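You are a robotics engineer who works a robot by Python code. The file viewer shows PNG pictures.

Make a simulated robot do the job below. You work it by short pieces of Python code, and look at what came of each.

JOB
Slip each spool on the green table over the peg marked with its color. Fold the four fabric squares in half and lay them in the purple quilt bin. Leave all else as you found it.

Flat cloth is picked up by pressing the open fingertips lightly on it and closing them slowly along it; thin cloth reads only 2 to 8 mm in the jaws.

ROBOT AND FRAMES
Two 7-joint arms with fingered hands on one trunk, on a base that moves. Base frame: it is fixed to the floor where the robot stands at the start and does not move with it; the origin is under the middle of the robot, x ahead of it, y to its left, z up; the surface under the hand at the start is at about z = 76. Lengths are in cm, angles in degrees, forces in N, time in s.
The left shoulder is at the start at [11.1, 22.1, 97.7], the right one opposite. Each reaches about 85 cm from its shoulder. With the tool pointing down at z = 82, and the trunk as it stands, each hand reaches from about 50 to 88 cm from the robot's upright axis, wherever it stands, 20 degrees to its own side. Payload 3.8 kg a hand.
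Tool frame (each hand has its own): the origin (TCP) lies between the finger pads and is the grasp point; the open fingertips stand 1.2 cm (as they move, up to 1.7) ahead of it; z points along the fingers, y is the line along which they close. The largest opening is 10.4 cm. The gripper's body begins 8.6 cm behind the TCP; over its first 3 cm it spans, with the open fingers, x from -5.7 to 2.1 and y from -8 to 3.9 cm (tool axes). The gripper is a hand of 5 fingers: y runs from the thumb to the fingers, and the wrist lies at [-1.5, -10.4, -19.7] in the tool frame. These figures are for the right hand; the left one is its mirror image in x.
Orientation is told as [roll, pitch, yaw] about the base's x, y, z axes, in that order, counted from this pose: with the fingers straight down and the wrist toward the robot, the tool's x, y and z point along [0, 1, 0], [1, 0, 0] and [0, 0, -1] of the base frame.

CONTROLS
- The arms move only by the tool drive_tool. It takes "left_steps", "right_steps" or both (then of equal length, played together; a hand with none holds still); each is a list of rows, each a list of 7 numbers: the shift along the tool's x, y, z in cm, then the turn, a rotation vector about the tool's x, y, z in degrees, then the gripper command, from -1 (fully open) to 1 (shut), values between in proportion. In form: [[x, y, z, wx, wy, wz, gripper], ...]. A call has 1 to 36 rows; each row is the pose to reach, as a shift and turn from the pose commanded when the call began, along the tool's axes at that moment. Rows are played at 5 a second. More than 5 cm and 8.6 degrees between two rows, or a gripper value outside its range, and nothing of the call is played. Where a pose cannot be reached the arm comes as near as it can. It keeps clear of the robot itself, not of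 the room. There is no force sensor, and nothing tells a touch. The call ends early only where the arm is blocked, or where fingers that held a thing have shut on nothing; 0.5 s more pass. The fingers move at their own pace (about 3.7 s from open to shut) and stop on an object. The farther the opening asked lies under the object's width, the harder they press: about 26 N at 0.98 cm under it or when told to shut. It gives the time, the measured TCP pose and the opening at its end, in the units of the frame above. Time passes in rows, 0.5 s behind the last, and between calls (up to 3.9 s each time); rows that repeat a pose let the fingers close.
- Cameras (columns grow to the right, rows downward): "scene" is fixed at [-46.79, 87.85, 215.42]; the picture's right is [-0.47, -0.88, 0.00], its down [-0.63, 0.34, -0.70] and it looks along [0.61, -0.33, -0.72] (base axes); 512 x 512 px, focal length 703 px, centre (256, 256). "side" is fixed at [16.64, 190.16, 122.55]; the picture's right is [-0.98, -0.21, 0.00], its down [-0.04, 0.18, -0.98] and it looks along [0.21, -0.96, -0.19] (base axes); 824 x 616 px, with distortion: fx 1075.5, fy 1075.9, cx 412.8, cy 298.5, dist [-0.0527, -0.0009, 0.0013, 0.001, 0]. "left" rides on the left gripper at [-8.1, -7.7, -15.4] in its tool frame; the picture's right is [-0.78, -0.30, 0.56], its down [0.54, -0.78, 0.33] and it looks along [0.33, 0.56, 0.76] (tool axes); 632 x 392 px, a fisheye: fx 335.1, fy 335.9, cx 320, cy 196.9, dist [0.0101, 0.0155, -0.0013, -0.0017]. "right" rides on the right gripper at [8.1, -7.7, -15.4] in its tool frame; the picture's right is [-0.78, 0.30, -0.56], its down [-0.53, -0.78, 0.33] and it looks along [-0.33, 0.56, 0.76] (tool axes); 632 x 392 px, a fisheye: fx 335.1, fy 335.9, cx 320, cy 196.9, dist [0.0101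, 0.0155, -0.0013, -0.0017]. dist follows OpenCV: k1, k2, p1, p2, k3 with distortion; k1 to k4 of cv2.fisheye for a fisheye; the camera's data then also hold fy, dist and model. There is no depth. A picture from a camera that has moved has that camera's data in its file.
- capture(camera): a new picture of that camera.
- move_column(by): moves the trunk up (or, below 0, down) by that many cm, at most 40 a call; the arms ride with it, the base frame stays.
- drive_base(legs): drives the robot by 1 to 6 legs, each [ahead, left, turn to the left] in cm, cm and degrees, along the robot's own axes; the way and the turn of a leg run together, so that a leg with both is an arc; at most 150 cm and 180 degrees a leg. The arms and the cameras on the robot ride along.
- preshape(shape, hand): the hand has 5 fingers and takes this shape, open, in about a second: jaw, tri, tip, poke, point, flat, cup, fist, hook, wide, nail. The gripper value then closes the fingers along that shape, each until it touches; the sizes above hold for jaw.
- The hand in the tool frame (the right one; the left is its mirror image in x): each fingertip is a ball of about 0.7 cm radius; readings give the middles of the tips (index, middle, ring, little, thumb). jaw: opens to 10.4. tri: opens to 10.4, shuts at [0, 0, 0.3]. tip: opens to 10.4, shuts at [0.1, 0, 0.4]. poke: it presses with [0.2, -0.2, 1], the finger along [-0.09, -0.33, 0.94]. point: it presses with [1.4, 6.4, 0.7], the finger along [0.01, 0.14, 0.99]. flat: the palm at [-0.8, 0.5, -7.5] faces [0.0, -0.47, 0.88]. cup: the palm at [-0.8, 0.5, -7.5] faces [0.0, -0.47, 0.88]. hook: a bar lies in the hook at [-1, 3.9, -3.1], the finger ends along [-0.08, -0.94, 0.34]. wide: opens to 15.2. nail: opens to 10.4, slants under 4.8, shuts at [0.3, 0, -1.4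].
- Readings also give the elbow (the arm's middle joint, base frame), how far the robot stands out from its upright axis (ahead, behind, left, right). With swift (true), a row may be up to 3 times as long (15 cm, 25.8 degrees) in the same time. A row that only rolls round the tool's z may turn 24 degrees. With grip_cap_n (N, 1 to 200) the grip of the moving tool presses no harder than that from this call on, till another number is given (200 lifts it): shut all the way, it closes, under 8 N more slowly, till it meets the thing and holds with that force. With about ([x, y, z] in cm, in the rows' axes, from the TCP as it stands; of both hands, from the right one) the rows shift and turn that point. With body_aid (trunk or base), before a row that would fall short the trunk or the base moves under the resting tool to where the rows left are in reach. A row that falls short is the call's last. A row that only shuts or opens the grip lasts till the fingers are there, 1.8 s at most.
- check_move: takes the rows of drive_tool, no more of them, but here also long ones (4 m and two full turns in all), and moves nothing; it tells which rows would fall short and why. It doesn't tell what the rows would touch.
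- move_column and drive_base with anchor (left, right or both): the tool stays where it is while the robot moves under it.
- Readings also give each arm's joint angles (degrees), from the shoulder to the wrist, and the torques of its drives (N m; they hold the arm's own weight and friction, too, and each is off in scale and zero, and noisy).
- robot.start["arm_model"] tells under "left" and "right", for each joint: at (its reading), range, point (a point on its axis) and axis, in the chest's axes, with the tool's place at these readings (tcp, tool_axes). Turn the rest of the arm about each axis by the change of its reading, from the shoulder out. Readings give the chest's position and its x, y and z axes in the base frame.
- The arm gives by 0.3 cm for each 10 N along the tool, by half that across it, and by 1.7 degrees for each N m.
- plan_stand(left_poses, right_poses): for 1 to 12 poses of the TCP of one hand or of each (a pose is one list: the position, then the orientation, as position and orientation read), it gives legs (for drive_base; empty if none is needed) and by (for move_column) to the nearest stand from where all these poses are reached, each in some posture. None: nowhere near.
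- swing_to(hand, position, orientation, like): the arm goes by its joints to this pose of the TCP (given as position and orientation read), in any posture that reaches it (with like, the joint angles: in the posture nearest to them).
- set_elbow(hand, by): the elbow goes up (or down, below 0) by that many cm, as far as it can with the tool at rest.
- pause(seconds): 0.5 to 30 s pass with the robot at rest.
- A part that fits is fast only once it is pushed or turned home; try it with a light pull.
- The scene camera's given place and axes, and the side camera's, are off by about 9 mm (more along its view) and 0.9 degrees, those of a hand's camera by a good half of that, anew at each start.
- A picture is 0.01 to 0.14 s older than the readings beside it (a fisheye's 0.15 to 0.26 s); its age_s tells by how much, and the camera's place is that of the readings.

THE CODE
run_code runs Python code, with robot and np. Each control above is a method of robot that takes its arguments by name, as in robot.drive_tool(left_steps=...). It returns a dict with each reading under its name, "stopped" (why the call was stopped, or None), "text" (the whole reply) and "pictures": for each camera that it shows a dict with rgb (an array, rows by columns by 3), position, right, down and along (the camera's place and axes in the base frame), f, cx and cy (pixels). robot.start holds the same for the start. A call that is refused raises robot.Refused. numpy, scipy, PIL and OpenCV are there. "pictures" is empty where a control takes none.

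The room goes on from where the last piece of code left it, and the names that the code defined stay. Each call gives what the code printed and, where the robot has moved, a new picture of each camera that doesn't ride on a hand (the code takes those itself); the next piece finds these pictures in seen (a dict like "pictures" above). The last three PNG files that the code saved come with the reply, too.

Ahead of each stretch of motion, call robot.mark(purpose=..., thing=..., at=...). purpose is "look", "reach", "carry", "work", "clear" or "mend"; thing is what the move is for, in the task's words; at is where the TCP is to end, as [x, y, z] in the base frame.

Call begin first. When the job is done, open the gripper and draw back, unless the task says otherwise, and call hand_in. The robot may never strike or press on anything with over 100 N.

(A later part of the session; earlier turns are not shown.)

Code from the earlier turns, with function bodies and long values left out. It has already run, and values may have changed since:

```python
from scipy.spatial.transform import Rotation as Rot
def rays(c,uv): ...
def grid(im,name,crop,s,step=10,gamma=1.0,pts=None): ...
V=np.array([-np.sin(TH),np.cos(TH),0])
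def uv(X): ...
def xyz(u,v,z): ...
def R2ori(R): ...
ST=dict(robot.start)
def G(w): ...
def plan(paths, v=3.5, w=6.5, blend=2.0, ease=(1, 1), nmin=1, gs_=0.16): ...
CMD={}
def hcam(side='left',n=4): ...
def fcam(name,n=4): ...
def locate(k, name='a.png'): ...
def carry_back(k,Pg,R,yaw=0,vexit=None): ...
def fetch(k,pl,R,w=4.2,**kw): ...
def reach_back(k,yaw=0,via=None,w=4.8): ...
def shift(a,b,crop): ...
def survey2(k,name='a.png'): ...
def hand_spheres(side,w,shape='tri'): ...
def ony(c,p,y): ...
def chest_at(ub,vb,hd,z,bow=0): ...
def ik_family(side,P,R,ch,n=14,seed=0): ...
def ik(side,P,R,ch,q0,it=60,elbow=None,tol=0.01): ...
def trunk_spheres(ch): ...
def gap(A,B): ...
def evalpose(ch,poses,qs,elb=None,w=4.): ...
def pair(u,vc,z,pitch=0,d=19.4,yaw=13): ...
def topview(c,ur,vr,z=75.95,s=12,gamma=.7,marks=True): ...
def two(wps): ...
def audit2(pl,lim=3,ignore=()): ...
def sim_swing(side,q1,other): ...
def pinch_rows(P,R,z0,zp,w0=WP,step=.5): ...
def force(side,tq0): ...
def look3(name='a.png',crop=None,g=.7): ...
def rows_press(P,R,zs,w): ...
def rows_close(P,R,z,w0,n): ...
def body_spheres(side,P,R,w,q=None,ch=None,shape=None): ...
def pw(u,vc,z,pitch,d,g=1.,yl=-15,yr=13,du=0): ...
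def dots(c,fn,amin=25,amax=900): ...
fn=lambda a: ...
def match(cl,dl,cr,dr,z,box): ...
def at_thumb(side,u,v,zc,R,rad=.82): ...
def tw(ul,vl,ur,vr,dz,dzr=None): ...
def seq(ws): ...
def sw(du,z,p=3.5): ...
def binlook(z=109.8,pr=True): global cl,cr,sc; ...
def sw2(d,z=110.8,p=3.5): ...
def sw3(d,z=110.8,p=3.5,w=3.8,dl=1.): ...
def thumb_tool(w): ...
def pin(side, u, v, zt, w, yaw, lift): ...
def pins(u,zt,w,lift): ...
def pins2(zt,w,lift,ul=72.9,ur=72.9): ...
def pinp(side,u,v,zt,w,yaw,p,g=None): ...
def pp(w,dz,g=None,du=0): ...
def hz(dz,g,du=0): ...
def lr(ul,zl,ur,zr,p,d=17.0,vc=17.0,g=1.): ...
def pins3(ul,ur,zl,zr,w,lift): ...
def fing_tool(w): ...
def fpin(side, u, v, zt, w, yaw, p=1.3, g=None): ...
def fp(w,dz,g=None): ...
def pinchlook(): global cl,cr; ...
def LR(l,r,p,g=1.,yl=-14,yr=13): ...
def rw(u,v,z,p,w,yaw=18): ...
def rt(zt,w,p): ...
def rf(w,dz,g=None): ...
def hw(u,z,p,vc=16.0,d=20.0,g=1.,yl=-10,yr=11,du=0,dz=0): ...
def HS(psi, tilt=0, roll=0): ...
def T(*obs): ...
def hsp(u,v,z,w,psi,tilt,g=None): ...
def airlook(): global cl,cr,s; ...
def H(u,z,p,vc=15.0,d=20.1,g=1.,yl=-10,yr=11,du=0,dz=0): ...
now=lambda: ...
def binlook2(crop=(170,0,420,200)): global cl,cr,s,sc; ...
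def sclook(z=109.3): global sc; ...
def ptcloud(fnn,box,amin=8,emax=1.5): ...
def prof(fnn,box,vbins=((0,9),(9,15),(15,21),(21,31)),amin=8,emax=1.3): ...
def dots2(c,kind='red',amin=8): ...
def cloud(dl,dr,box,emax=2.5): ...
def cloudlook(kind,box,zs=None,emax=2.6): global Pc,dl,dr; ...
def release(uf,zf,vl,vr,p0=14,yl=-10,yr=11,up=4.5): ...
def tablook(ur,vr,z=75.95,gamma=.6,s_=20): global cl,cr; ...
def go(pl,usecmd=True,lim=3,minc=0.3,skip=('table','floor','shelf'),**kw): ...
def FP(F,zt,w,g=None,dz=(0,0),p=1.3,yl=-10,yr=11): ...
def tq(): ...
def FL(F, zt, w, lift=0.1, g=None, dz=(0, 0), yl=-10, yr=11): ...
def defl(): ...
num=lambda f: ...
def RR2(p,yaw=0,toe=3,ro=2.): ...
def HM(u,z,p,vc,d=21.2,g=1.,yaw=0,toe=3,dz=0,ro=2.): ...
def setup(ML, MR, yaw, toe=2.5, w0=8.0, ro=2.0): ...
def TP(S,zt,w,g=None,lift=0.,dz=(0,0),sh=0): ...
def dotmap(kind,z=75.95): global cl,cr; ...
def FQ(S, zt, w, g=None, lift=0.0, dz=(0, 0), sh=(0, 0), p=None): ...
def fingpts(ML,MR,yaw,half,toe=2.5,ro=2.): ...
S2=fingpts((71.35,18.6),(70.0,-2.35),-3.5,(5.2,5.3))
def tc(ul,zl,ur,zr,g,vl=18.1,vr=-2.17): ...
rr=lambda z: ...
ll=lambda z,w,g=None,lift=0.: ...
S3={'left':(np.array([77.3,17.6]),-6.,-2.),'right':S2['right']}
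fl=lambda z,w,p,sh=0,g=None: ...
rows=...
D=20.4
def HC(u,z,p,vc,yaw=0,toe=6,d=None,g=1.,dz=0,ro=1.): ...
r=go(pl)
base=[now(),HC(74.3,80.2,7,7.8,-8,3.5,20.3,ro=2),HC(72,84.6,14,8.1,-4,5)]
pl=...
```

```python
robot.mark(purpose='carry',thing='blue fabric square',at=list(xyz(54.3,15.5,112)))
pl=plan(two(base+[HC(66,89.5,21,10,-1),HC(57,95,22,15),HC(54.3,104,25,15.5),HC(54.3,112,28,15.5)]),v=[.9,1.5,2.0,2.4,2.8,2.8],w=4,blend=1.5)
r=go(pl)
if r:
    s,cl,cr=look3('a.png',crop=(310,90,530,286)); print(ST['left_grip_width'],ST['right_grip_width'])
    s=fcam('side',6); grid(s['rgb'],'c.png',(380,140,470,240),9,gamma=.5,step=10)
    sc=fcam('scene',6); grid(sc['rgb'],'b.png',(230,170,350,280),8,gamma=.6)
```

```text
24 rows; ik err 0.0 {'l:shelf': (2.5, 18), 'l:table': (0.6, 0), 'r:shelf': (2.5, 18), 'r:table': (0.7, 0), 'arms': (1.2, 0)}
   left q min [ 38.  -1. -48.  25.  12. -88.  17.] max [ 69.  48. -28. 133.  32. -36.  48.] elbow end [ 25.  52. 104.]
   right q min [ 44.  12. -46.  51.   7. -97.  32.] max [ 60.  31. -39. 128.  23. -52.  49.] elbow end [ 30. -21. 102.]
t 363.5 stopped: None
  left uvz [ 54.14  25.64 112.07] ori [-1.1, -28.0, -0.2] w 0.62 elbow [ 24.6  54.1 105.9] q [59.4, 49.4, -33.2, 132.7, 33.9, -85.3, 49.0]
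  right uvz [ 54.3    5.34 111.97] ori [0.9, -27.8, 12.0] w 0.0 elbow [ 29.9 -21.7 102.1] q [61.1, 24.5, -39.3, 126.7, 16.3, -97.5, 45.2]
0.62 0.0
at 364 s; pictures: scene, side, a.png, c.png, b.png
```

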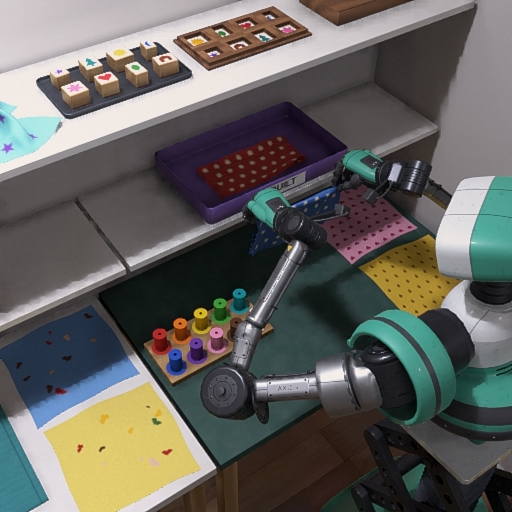

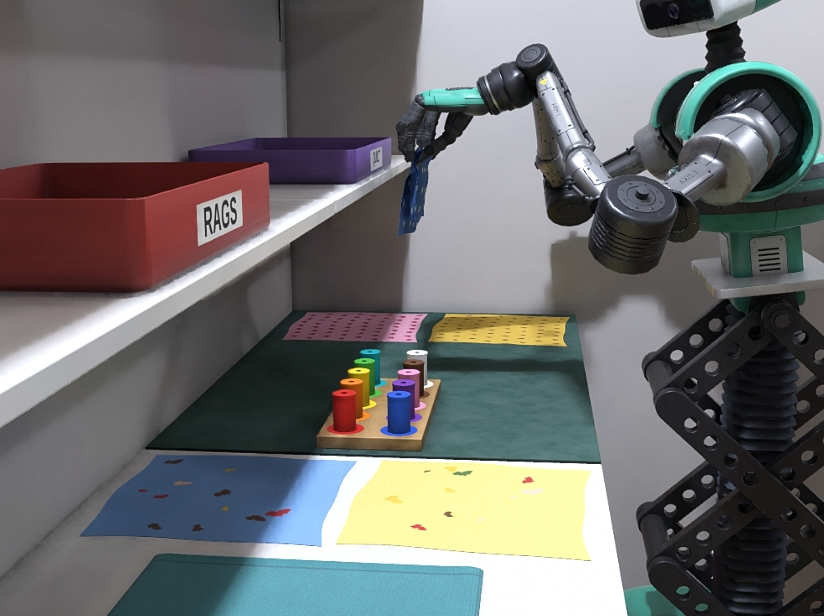

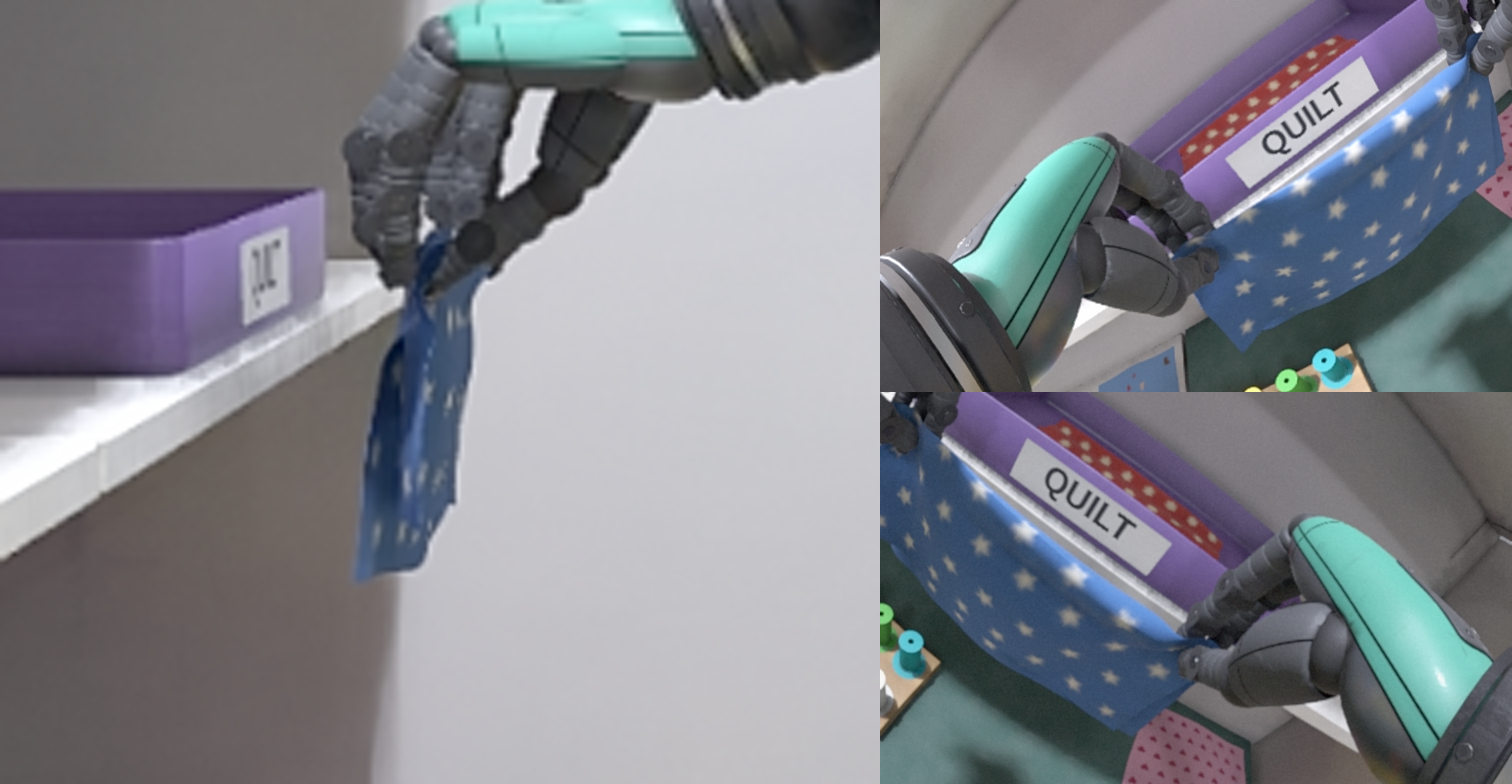

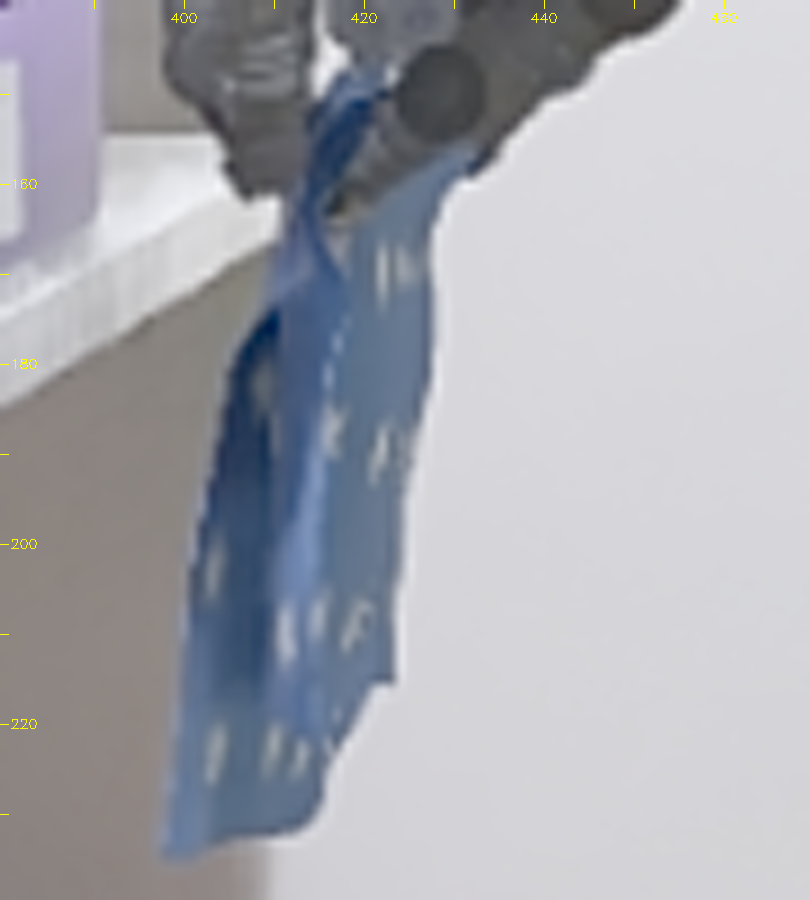

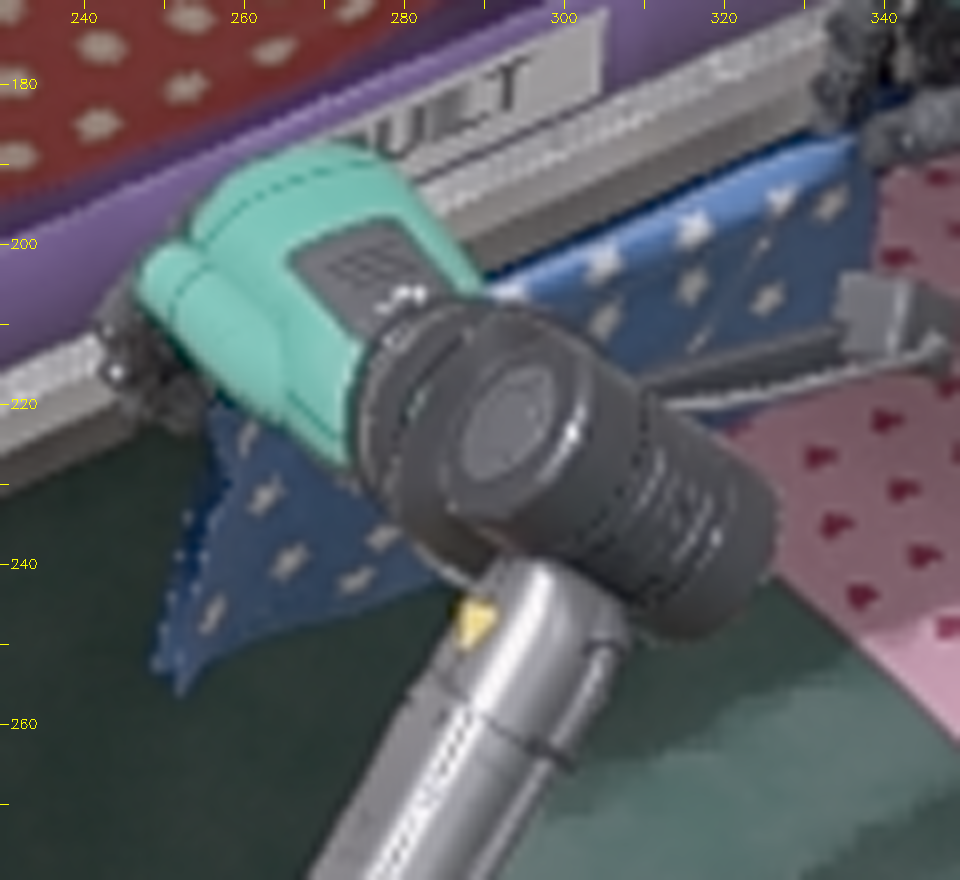

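```python
cl,cr=hcam('left',6),hcam('right',6)
cloudlook('blue',(52,58,0,31,99,114))
def onv(c,p,v):
    d=rays(c,np.atleast_2d(np.array(p,float))); t=(v-c['position']@V)/(d@V); return uv(c['position']+d*t[:,None])
print(); print(onv(s,[(398,235),(413,232)],28).round(1),onv(s,[(423,215)],3).round(1))
```

```text
(55.0 15.8 101.1) (55.2 18.9 101.3) (55.3 22.0 101.7) (56.5 1.3 101.9) (54.9 6.2 102.4) (55.1 9.2 102.9) (54.8 12.3 103.1) (54.5 15.4 103.2) (54.4 18.5 103.5) (54.9 27.8 103.8) (54.6 21.5 103.9) (55.0 24.6 104.3) (55.0 7.6 105.7) (54.4 10.6 106.0) (53.7 13.6 106.2) (53.7 16.7 106.3) (53.8 19.8 106.6) (54.3 22.8 107.1) (55.0 3.1 107.2) (54.8 25.7 107.5) (54.8 5.7 108.5) (54.3 8.7 108.7) (53.8 11.7 109.1) (53.8 14.8 109.4) (53.7 18.0 109.5) (53.6 21.0 109.8) (54.2 24.0 110.2) (52.9 9.4 111.6) (53.0 12.5 112.0) (53.0 15.7 112.3) (53.1 18.9 112.5) (53.3 22.0 112.9) (54.1 25.4 113.1) 
[[ 56.8  28.  100.6]
 [ 54.5  28.  101.1]] [[ 55.6   3.  100.7]]
at 364 s; pictures: a.png
```

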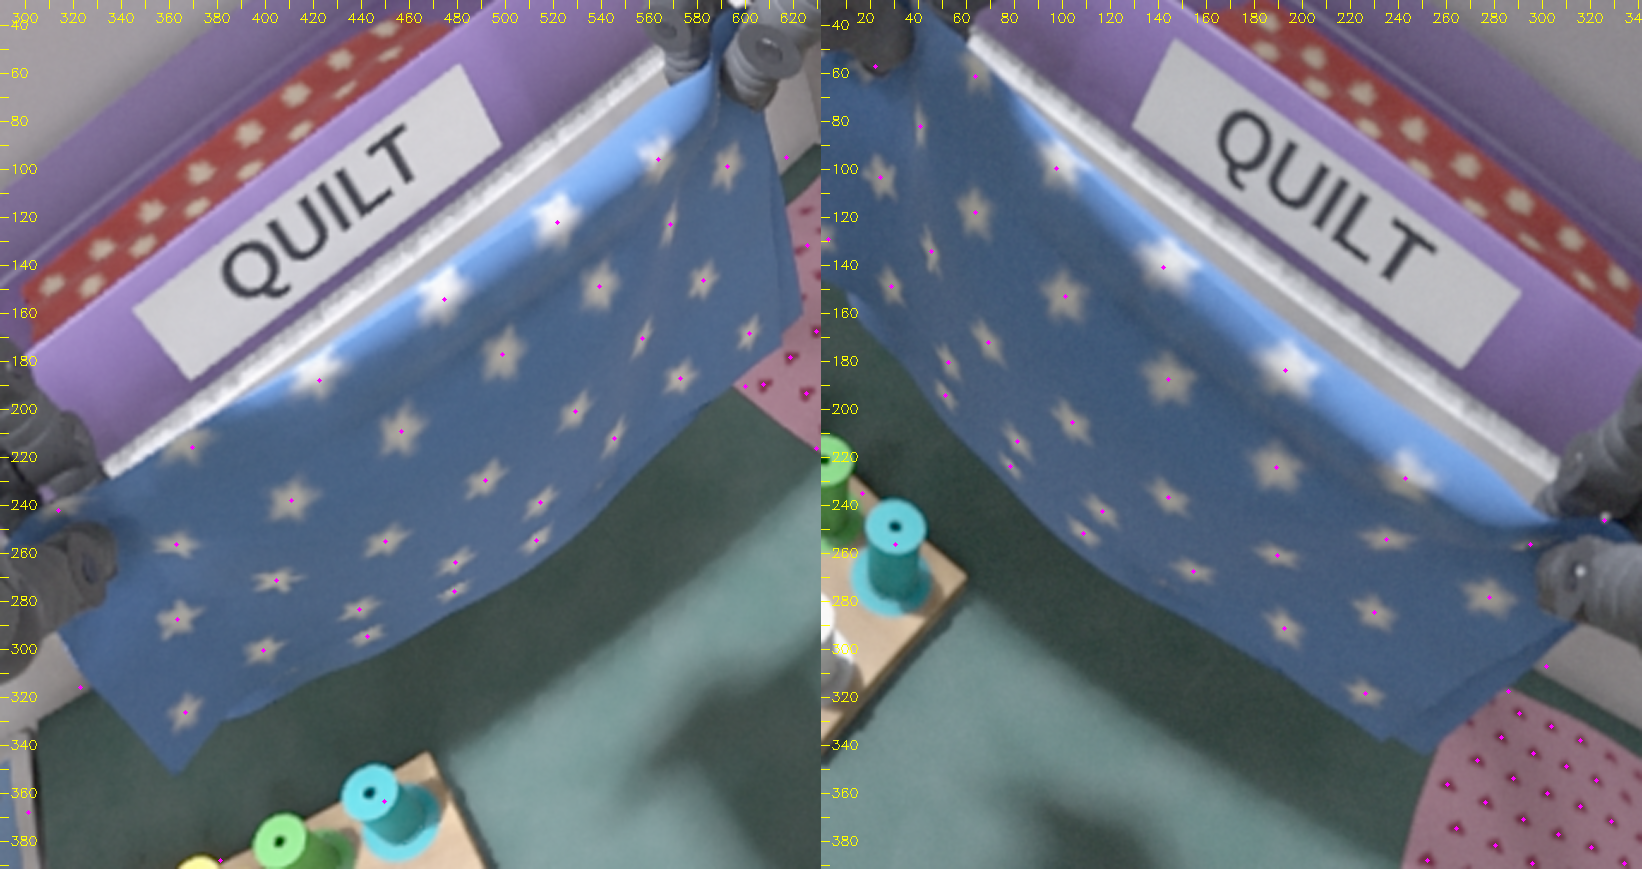

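```python
robot.mark(purpose='carry',thing='blue fabric square',at=list(xyz(71.5,15.5,118)))
pl=plan(two([now(),HC(54.3,120,36,15.5),HC(56.5,126.8,44,15.5),HC(63.5,127,44,15.5),HC(65.6,123,39,15.5),HC(68,121.0,36,15.5),HC(71.5,117.8,30,15.5)]),v=[2.8,2.6,1.8,1.1,.9,1.2],w=4,blend=1.5)
r=go(pl)
if r:
    binlook2((200,40)); sclook(109.6); cloudlook('blue',(64,78,0,31,109,119.5))
```

```text
22 rows; ik err 0.0 {}
   left q min [ 61.  31. -40.  90.  29. -87.  32.] max [ 78.  49. -31. 132.  34. -71.  49.] elbow end [ 32.  46. 110.]
   right q min [ 62.  14. -39.  85.  14. -99.  33.] max [ 78.  24. -36. 127.  19. -76.  45.] elbow end [ 34. -17. 109.]
t 368.5 stopped: None
  left uvz [ 71.39  25.63 117.82] ori [-0.9, -30.4, -0.4] w 0.62 elbow [ 32.2  46.5 110.2] q [78.3, 31.4, -40.4, 90.7, 32.5, -70.6, 32.2]
  right uvz [ 71.55   5.3  117.76] ori [0.8, -30.1, 12.2] w 0.0 elbow [ 34.5 -16.6 109.2] q [78.1, 14.2, -38.9, 84.8, 19.4, -75.4, 33.1]
(69.4 12.9 109.4) (69.6 15.9 109.5) (70.0 19.0 109.5) (70.6 22.0 109.5) (70.9 25.0 109.6) (71.0 12.3 109.7) (71.4 15.3 109.7) (71.8 18.4 109.8) (70.2 9.3 109.9) (72.2 21.4 110.0) (72.4 27.7 110.2) (69.3 6.4 110.2) (72.4 24.6 110.2) (71.9 7.5 111.6) (72.3 10.5 112.0) (72.0 13.6 112.3) (71.8 16.6 112.3) (71.7 19.7 112.6) (71.9 22.7 113.0) (72.1 25.6 113.4) (66.2 14.6 113.9) (77.8 28.2 114.0) (68.3 20.9 114.4) (72.1 5.6 114.5) (68.4 23.3 114.5) (71.7 8.6 114.7) (71.3 11.6 115.1) (71.3 14.8 115.3) (71.2 17.9 115.4) (71.1 20.9 115.6) (68.0 12.8 116.0) (71.4 23.9 116.0) (67.9 15.1 116.1) (67.9 17.3 116.2) (64.7 17.1 117.1) (65.0 18.8 117.1) (64.0 13.6 117.3) (66.2 8.7 117.3) (70.3 9.3 117.5) (67.9 9.2 117.8) (70.3 12.5 117.9) (67.7 11.4 118.0) (70.3 15.7 118.1) (70.3 18.8 118.3) (65.6 14.1 118.3) (67.4 13.7 118.4) (67.4 16.0 118.4) (65.6 15.9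 118.4) (67.4 18.3 118.5) (70.5 21.9 118.6) (69.0 6.8 118.7) (70.9 25.2 119.0)
at 368 s; pictures: scene, side, b.png, c.png, a.png
```

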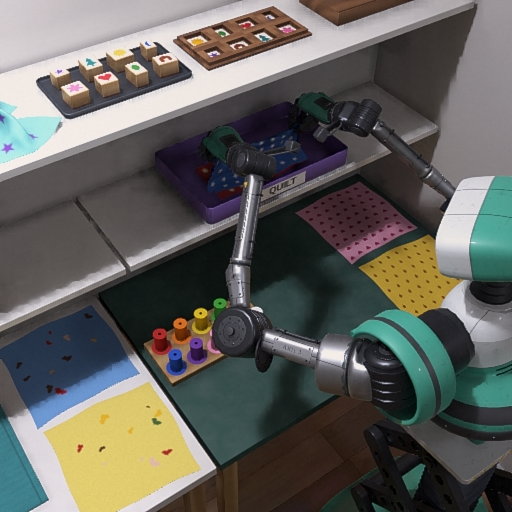

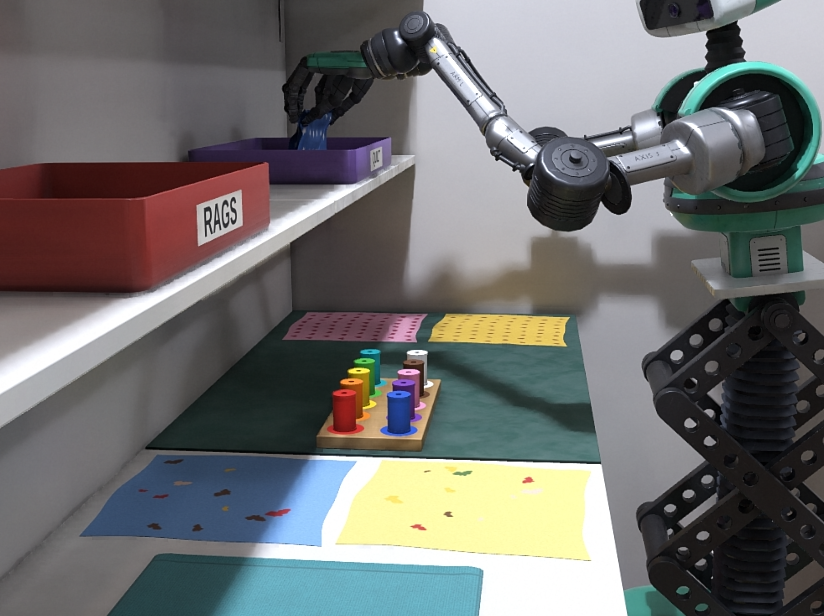

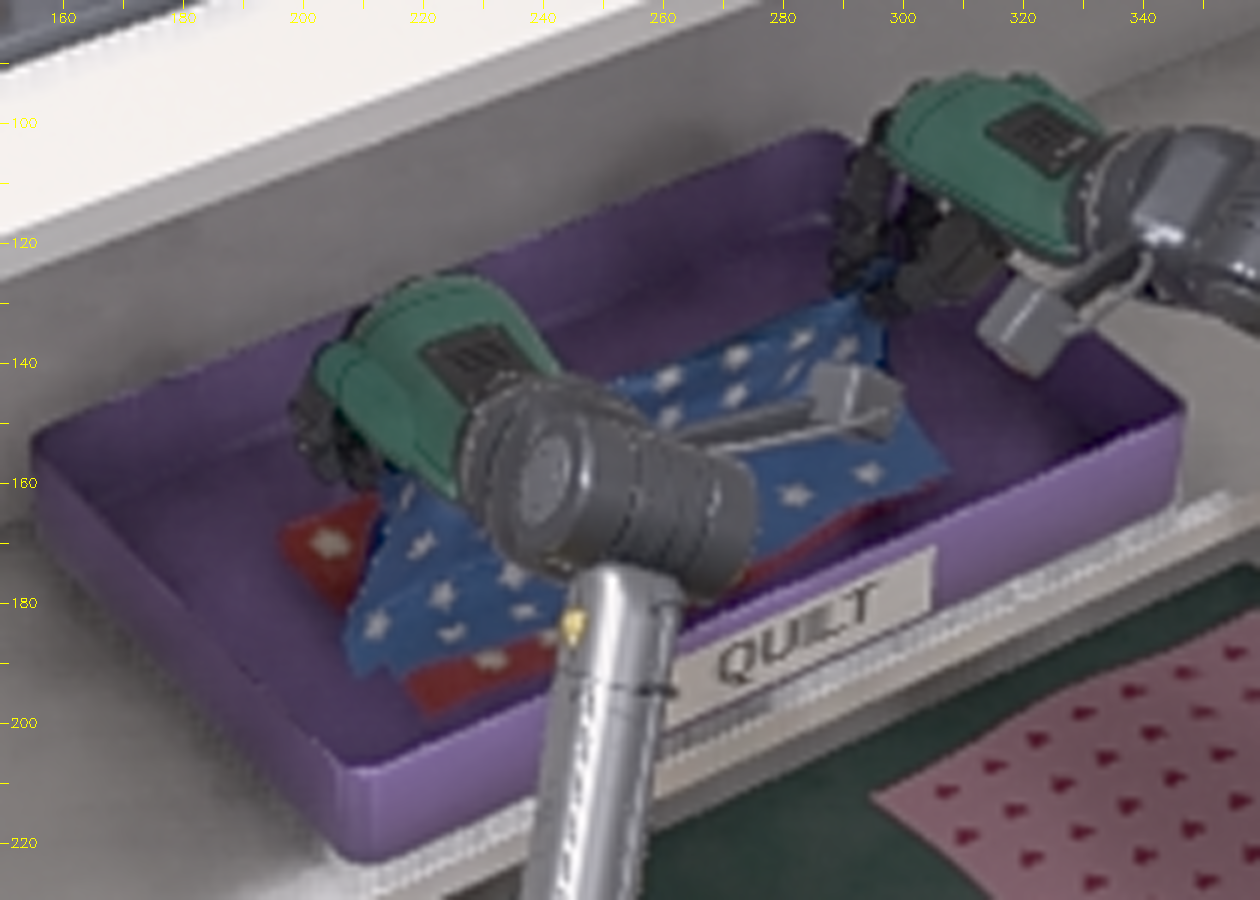

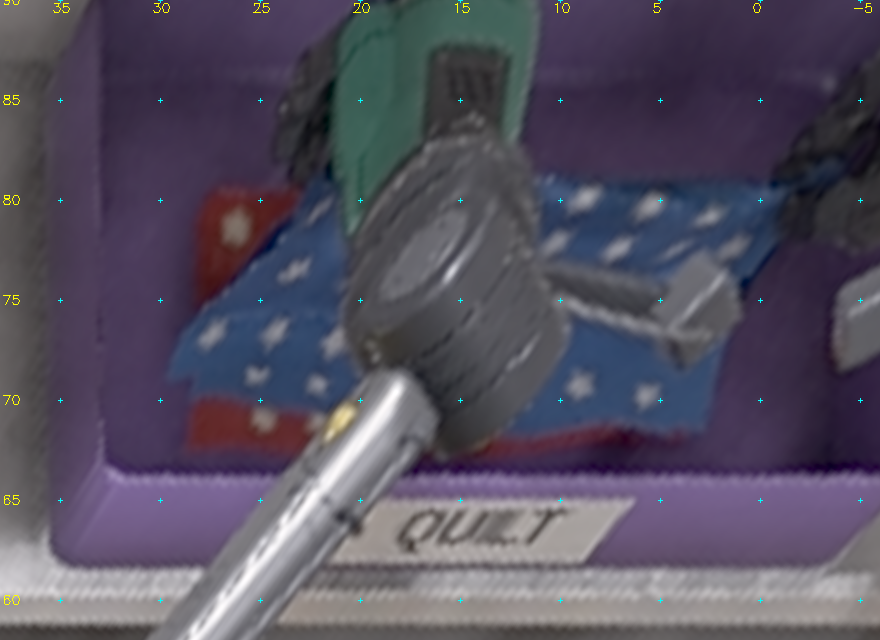

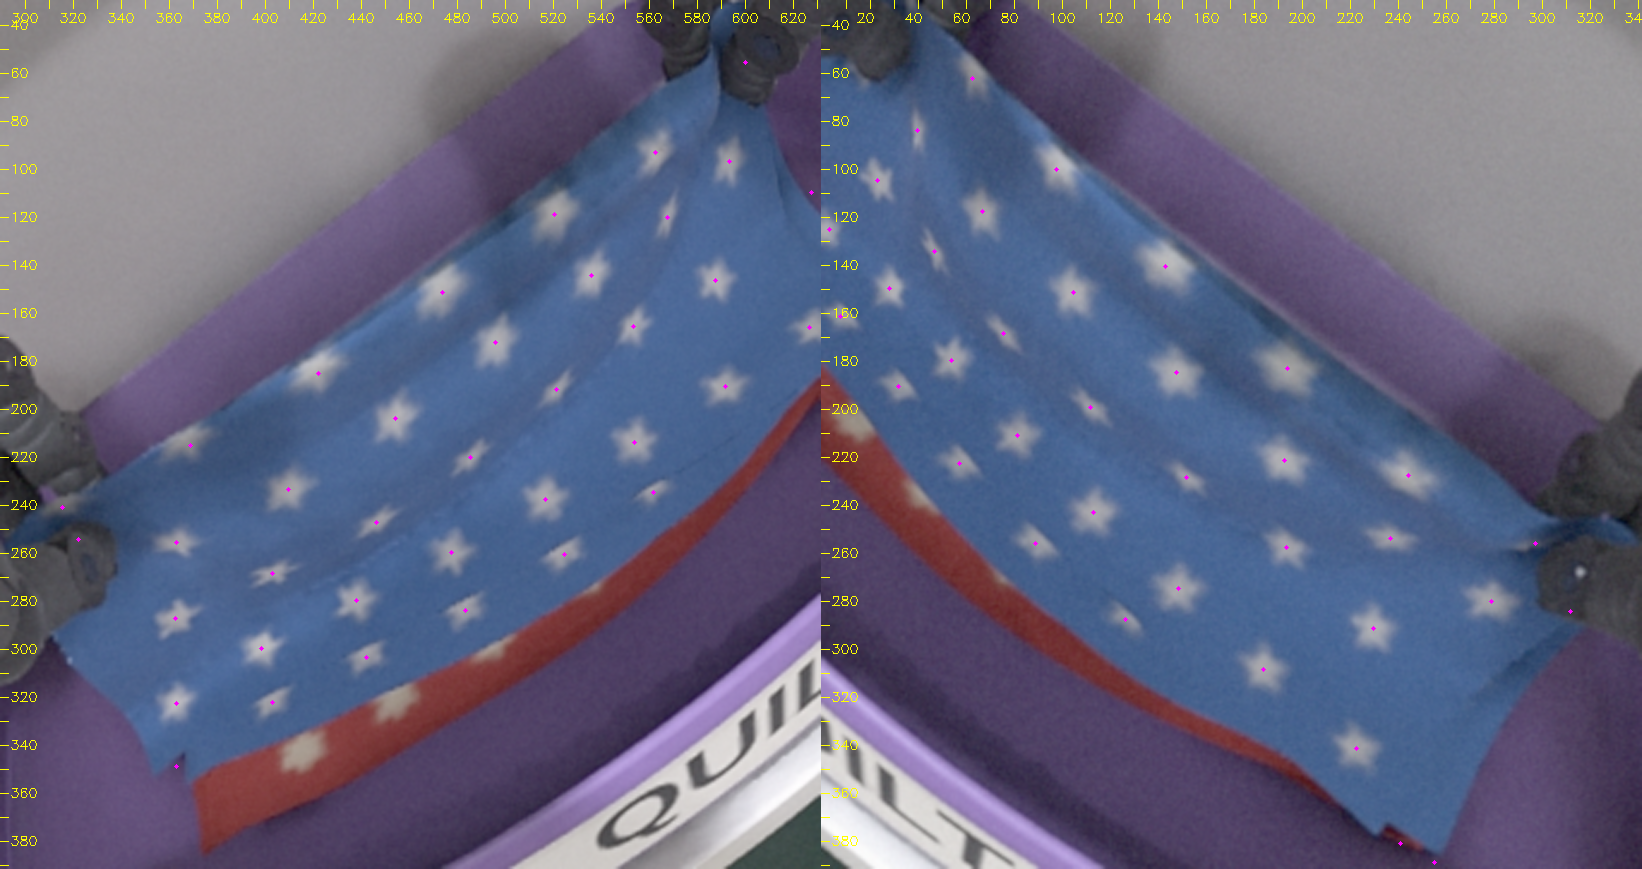

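```python
robot.mark(purpose='carry',thing='blue fabric square',at=list(xyz(78.8,15.5,111.3)))
pl=plan(two([now(),HC(75.2,114.7,22,15.5,-1),HC(78.7,111.4,15,15.5,-2.2)]),v=[1.2,1.0],w=4,blend=1.5)
r=go(pl)
if r:
    binlook2((200,40)); sclook(109.6); cloudlook('blue',(64,84,0,31,109,112.5))
```

```text
11 rows; ik err 0.0 {'l:shelf': (1.5, 10), 'l:binfloor': (1.2, 10), 'r:shelf': (1.5, 10), 'r:binfloor': (1.2, 10), 'arms': (2.4, 10)}
   left q min [ 79.  16. -44.  50.  33. -71.  14.] max [ 89.  30. -41.  88.  41. -66.  31.] elbow end [ 36.  39. 115.]
   right q min [ 79.   2. -40.  46.  20. -75.  24.] max [ 89.  14. -39.  83.  25. -69.  33.] elbow end [ 36. -10. 115.]
t 371.1 stopped: None
  left uvz [ 79.05  25.65 111.43] ori [-0.9, -15.4, -2.3] w 0.62 elbow [ 35.6  39.1 114.4] q [88.8, 16.0, -43.1, 51.0, 40.6, -65.8, 14.2]
  right uvz [ 78.3    5.34 111.43] ori [0.9, -14.9, 9.7] w 0.0 elbow [ 35.8 -10.1 114.8] q [89.5, 1.3, -39.0, 45.3, 24.7, -68.9, 23.9]
(74.3 10.6 109.1) (77.1 8.6 109.1) (74.8 13.7 109.2) (71.6 15.5 109.2) (71.4 12.4 109.2) (69.7 16.1 109.2) (74.9 16.8 109.2) (76.7 5.5 109.2) (71.9 18.6 109.3) (75.2 19.8 109.3) (75.6 22.9 109.3) (77.7 11.7 109.4) (78.0 14.8 109.6) (78.2 18.0 109.6) (78.2 21.0 110.1) (78.2 24.0 110.1) (77.4 5.4 111.1) (77.5 9.3 111.4) (77.8 12.5 111.8) (77.9 15.7 112.0) (78.0 19.0 112.3)
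at 371 s; pictures: scene, side, b.png, c.png, a.png
```

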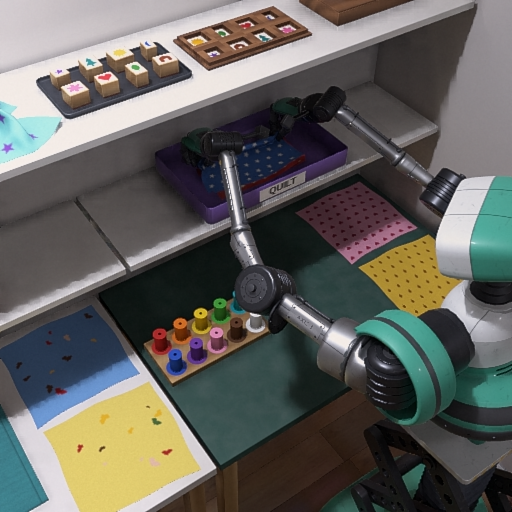

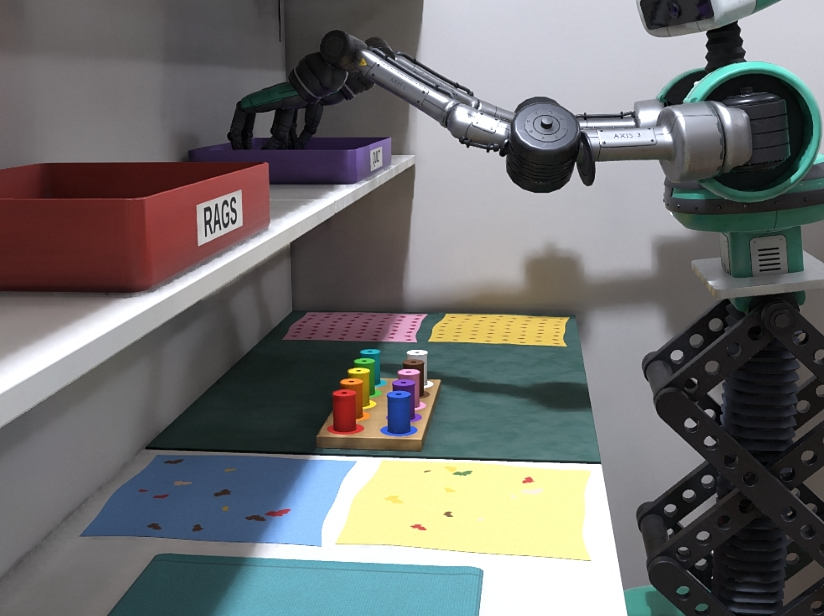

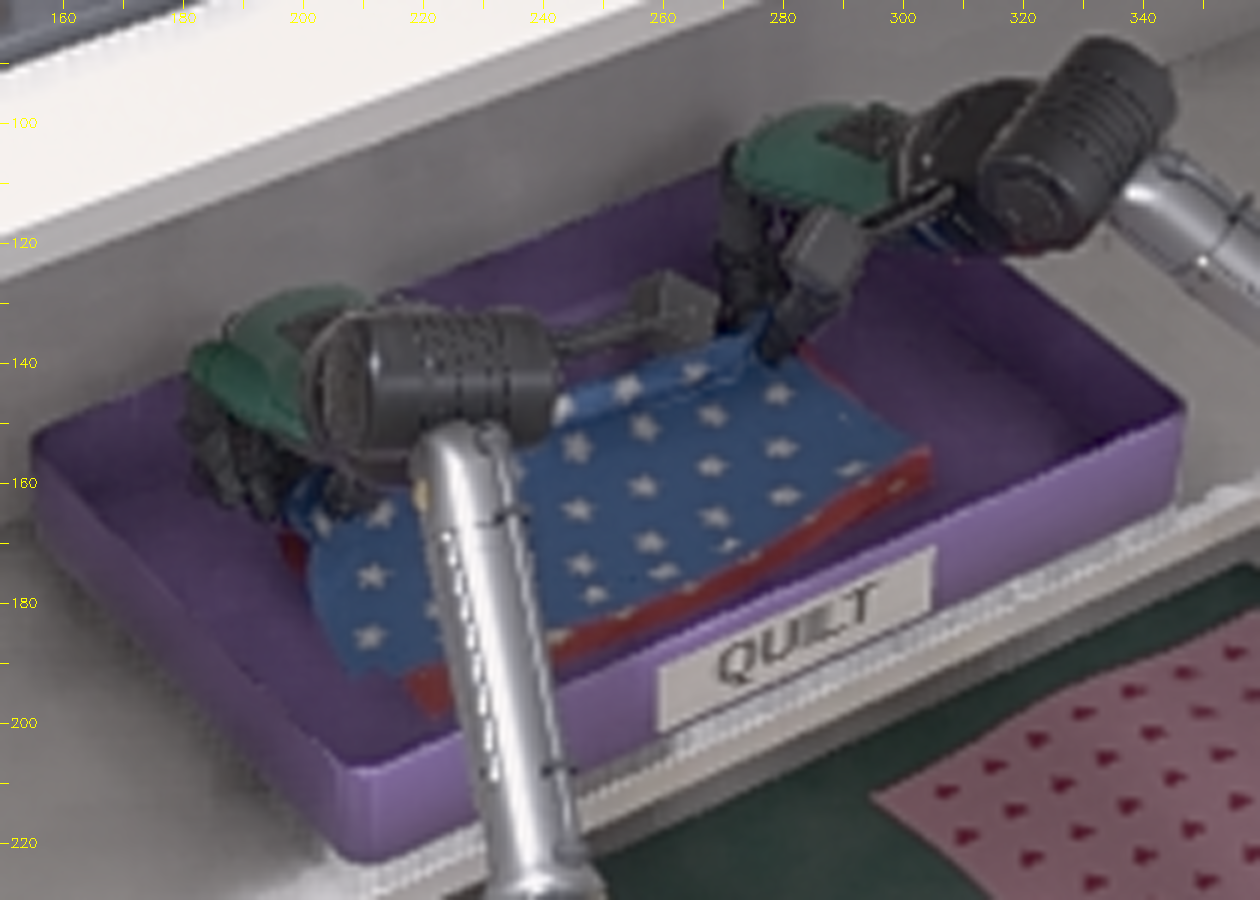

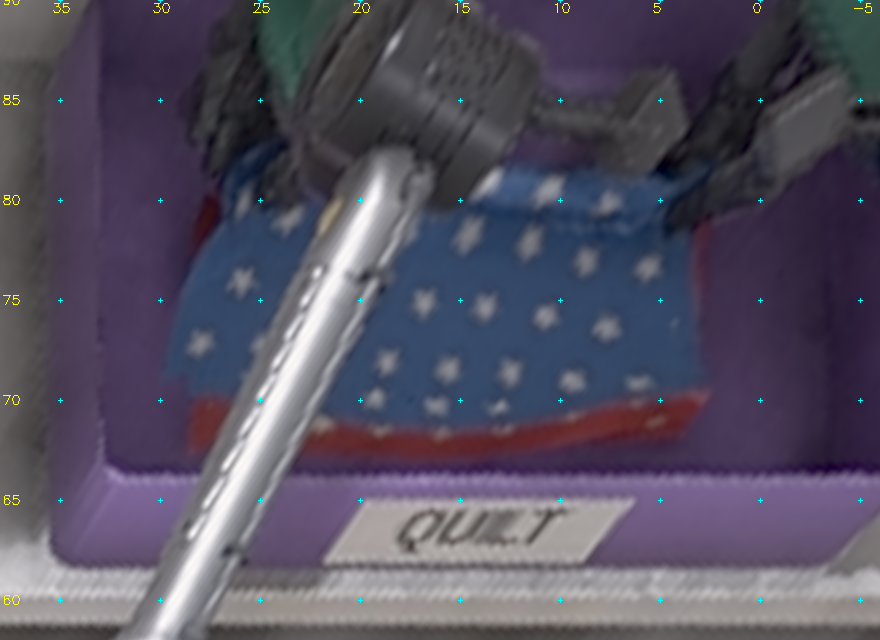

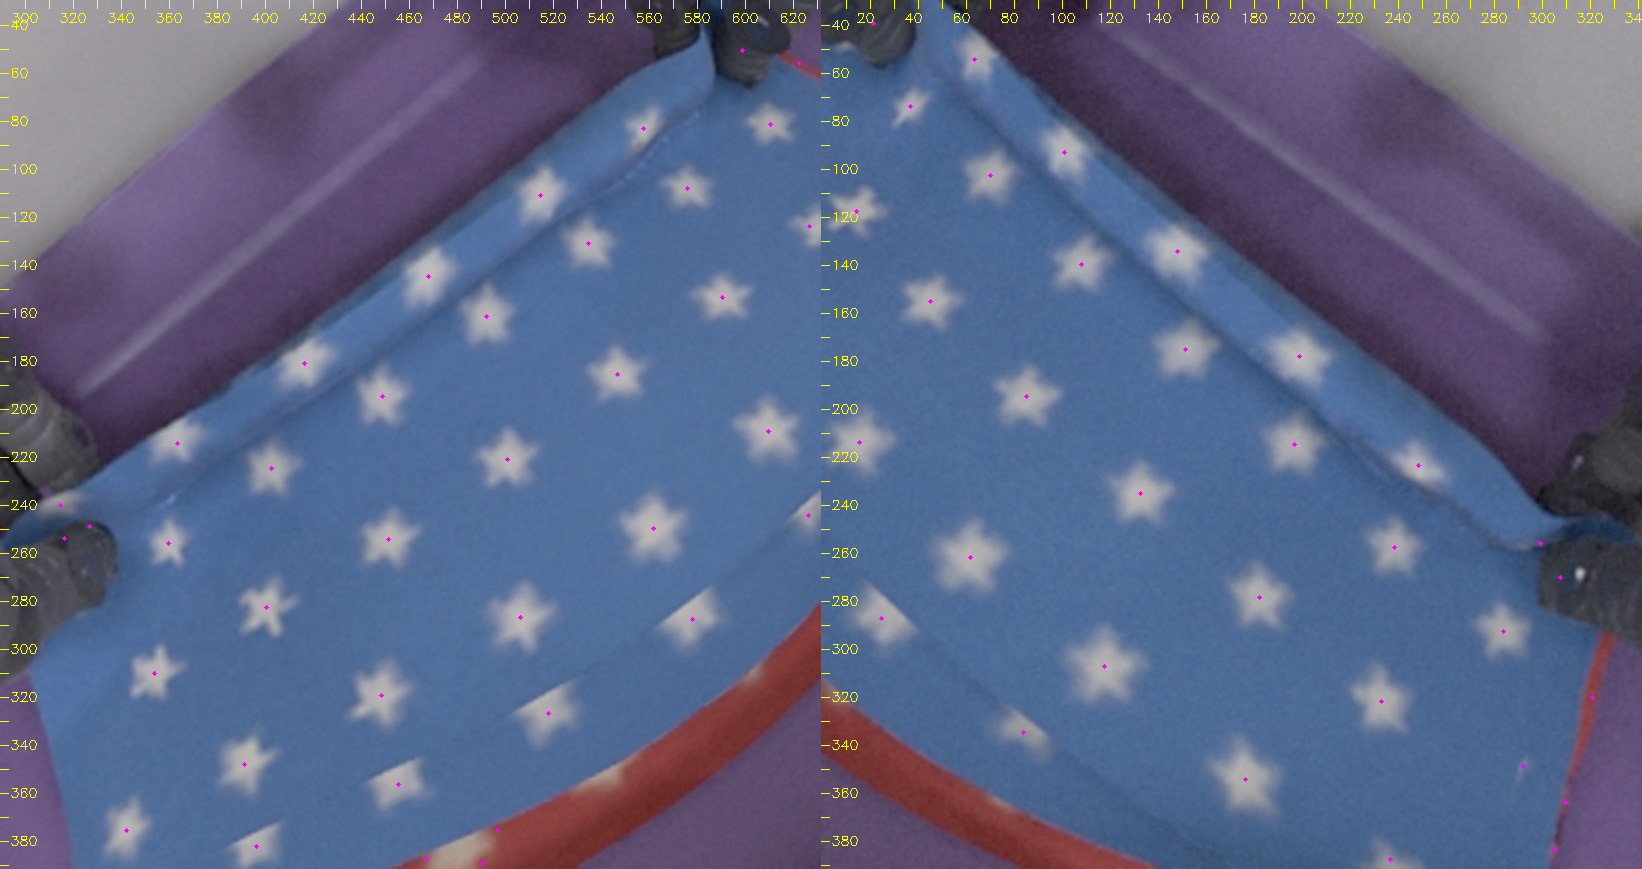

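```python
def relout(p=16,push=2.4,w1=1.9,back=(74,118.5,22)):
    t={s_:uv(CMD[s_][0]+CMD[s_][1]@thumb_tool(ST[s_+'_grip_width'])) for s_ in ('left','right')}
    R0={s_:CMD[s_][1] for s_ in t}; ws=[]
    for du,dz,w in [(0,-.05,.7),(.05,-.1,1.3),(.25,-.1,w1),(.3*push,-.1,w1),(.6*push,0,w1),(.87*push,.4,w1),(push,1.3,w1),(push,2.8,w1),(push-.8,4.6,w1)]:
        ws.append(tuple((xyz(t[s_][0]+du,t[s_][1],t[s_][2]+dz)-R0[s_]@thumb_tool(w),R0[s_],G(w)) for s_ in ('left','right')))
    return ws
ws=relout(); a=seq(ws); b=plan(two([ws[-1],HC(75,119,20,15.5,g=G(2.5))]),v=2.4,w=4,ease=(0,1))
robot.mark(purpose='clear',thing='blue fabric square',at=list(xyz(75,15.5,119)))
r=go({k:a[k]+b[k] for k in a})
if r:
    binlook2((200,40)); sclook(109.6); cloudlook('blue',(64,85,0,31,108.8,112))
```

```text
13 rows; ik err 0.8 {'l:shelf': (1.3, 1), 'l:back': (0.8, 6), 'l:binB': (0.6, 6), 'l:binfloor': (1.0, 1), 'r:shelf': (1.4, 3), 'r:back': (1.5, 7), 'r:binB': (1.2, 6), 'r:binfloor': (1.1, 3), 'arms': (2.3, 8)}
   left q min [ 89.   2. -43.  13.  39. -75.  -0.] max [105.  22. -41.  67.  44. -56.  23.] elbow end [ 35.  42. 115.]
   right q min [ 90. -12. -43.   4.  25. -75.  13.] max [107.   8. -37.  60.  33. -51.  27.] elbow end [ 36. -14. 116.]
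NOT PLAYED: right hand would fall short: row 7, 8, 9 (row 7: the arm is stretched; short by 1.1 cm and 0.0 degrees; another posture of the arm reaches the last pose; with body_aid the robot looks for a place from which the rows are in reach)
at 371 s; pictures: scene, side
```

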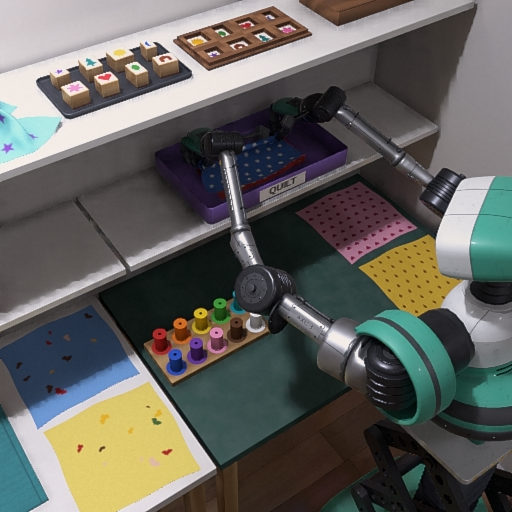

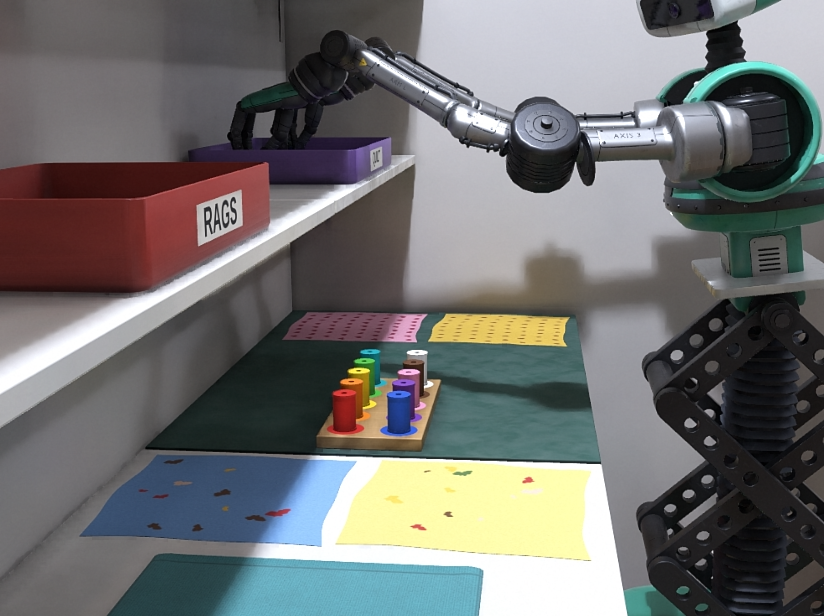

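```python
def relout(p1=27,push=2.1,w1=1.7):
    t={s_:uv(CMD[s_][0]+CMD[s_][1]@thumb_tool(ST[s_+'_grip_width'])) for s_ in ('left','right')}
    R0={s_:CMD[s_][1] for s_ in t}; ws=[]; p0=-np.mean([ST[s_+'_orientation'][1] for s_ in t])
    for du,dz,w,f in [(0,-.05,.7,.1),(.05,-.1,1.25,.25),(.25,-.1,w1,.45),(.33*push,-.1,w1,.65),(.62*push,0,w1,.85),(.87*push,.4,w1,1),(push,1.3,w1,1),(push,2.8,w1,1),(push-.8,4.6,w1,1)]:
        dR=Rot.from_rotvec(-V*np.radians((p1-p0)*f)).as_matrix()
        ws.append(tuple((xyz(t[s_][0]+du,t[s_][1],t[s_][2]+dz)-dR@R0[s_]@thumb_tool(w),dR@R0[s_],G(w)) for s_ in ('left','right')))
    return ws
ws=relout(); a=seq(ws); b=plan(two([ws[-1],HC(73,119,22,15.5,g=G(3))]),v=2.6,w=4,ease=(0,1))
print(R2ori(ws[-1][0][1]))
r=go({k:a[k]+b[k] for k in a})
if r:
    binlook2((200,40)); sclook(109.6); cloudlook('blue',(64,85,0,31,108.8,112))
```

```text
[  0.87908701 -26.71984377  -2.87268105]
13 rows; ik err 0.0 {'l:shelf': (1.3, 1), 'l:back': (2.4, 7), 'l:binB': (1.7, 5), 'l:binfloor': (1.0, 1), 'r:shelf': (1.4, 1), 'r:binB': (2.4, 5), 'r:binfloor': (1.1, 1), 'arms': (2.3, 8)}
   left q min [ 85.  16. -44.  52.  35. -76.  15.] max [ 89.  25. -41.  77.  40. -55.  26.] elbow end [ 34.  44. 114.]
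   right q min [ 85.   2. -41.  46.  18. -79.  24.] max [ 90.   9. -37.  71.  25. -58.  29.] elbow end [ 36. -14. 113.]
t 374.2 stopped: None
  left uvz [ 72.9   25.71 118.92] ori [-1.0, -22.2, -0.2] w 2.76 elbow [ 34.   43.9 113.5] q [86.5, 25.8, -41.6, 77.3, 38.4, -75.9, 26.3]
  right uvz [ 73.05   5.26 118.93] ori [1.0, -22.1, 12.1] w 3.11 elbow [ 35.5 -14.3 113.2] q [86.3, 9.5, -38.2, 70.9, 25.4, -78.9, 28.1]
(73.4 28.0 108.9) (71.3 25.3 108.9) (74.8 10.5 109.0) (70.1 12.9 109.0) (75.2 13.6 109.0) (70.1 16.0 109.0) (72.0 15.4 109.1) (70.4 19.1 109.1) (71.9 12.3 109.1) (75.3 16.7 109.1) (71.5 9.2 109.1) (74.2 7.4 109.1) (77.1 5.5 109.1) (70.9 22.1 109.1) (72.3 18.5 109.1) (75.6 19.7 109.1) (72.7 21.6 109.2) (73.1 24.7 109.2) (76.0 22.8 109.3) (76.2 25.9 109.3) (77.5 8.5 109.3) (71.0 6.1 109.4) (78.0 11.6 109.5) (78.3 14.7 109.6) (78.4 17.8 109.7) (78.7 20.9 110.0) (80.0 6.3 110.0) (79.1 23.9 110.0) (79.2 26.8 110.1) (82.1 25.0 110.4) (80.4 9.3 110.5)
at 374 s; pictures: scene, side, b.png, c.png, a.png
```

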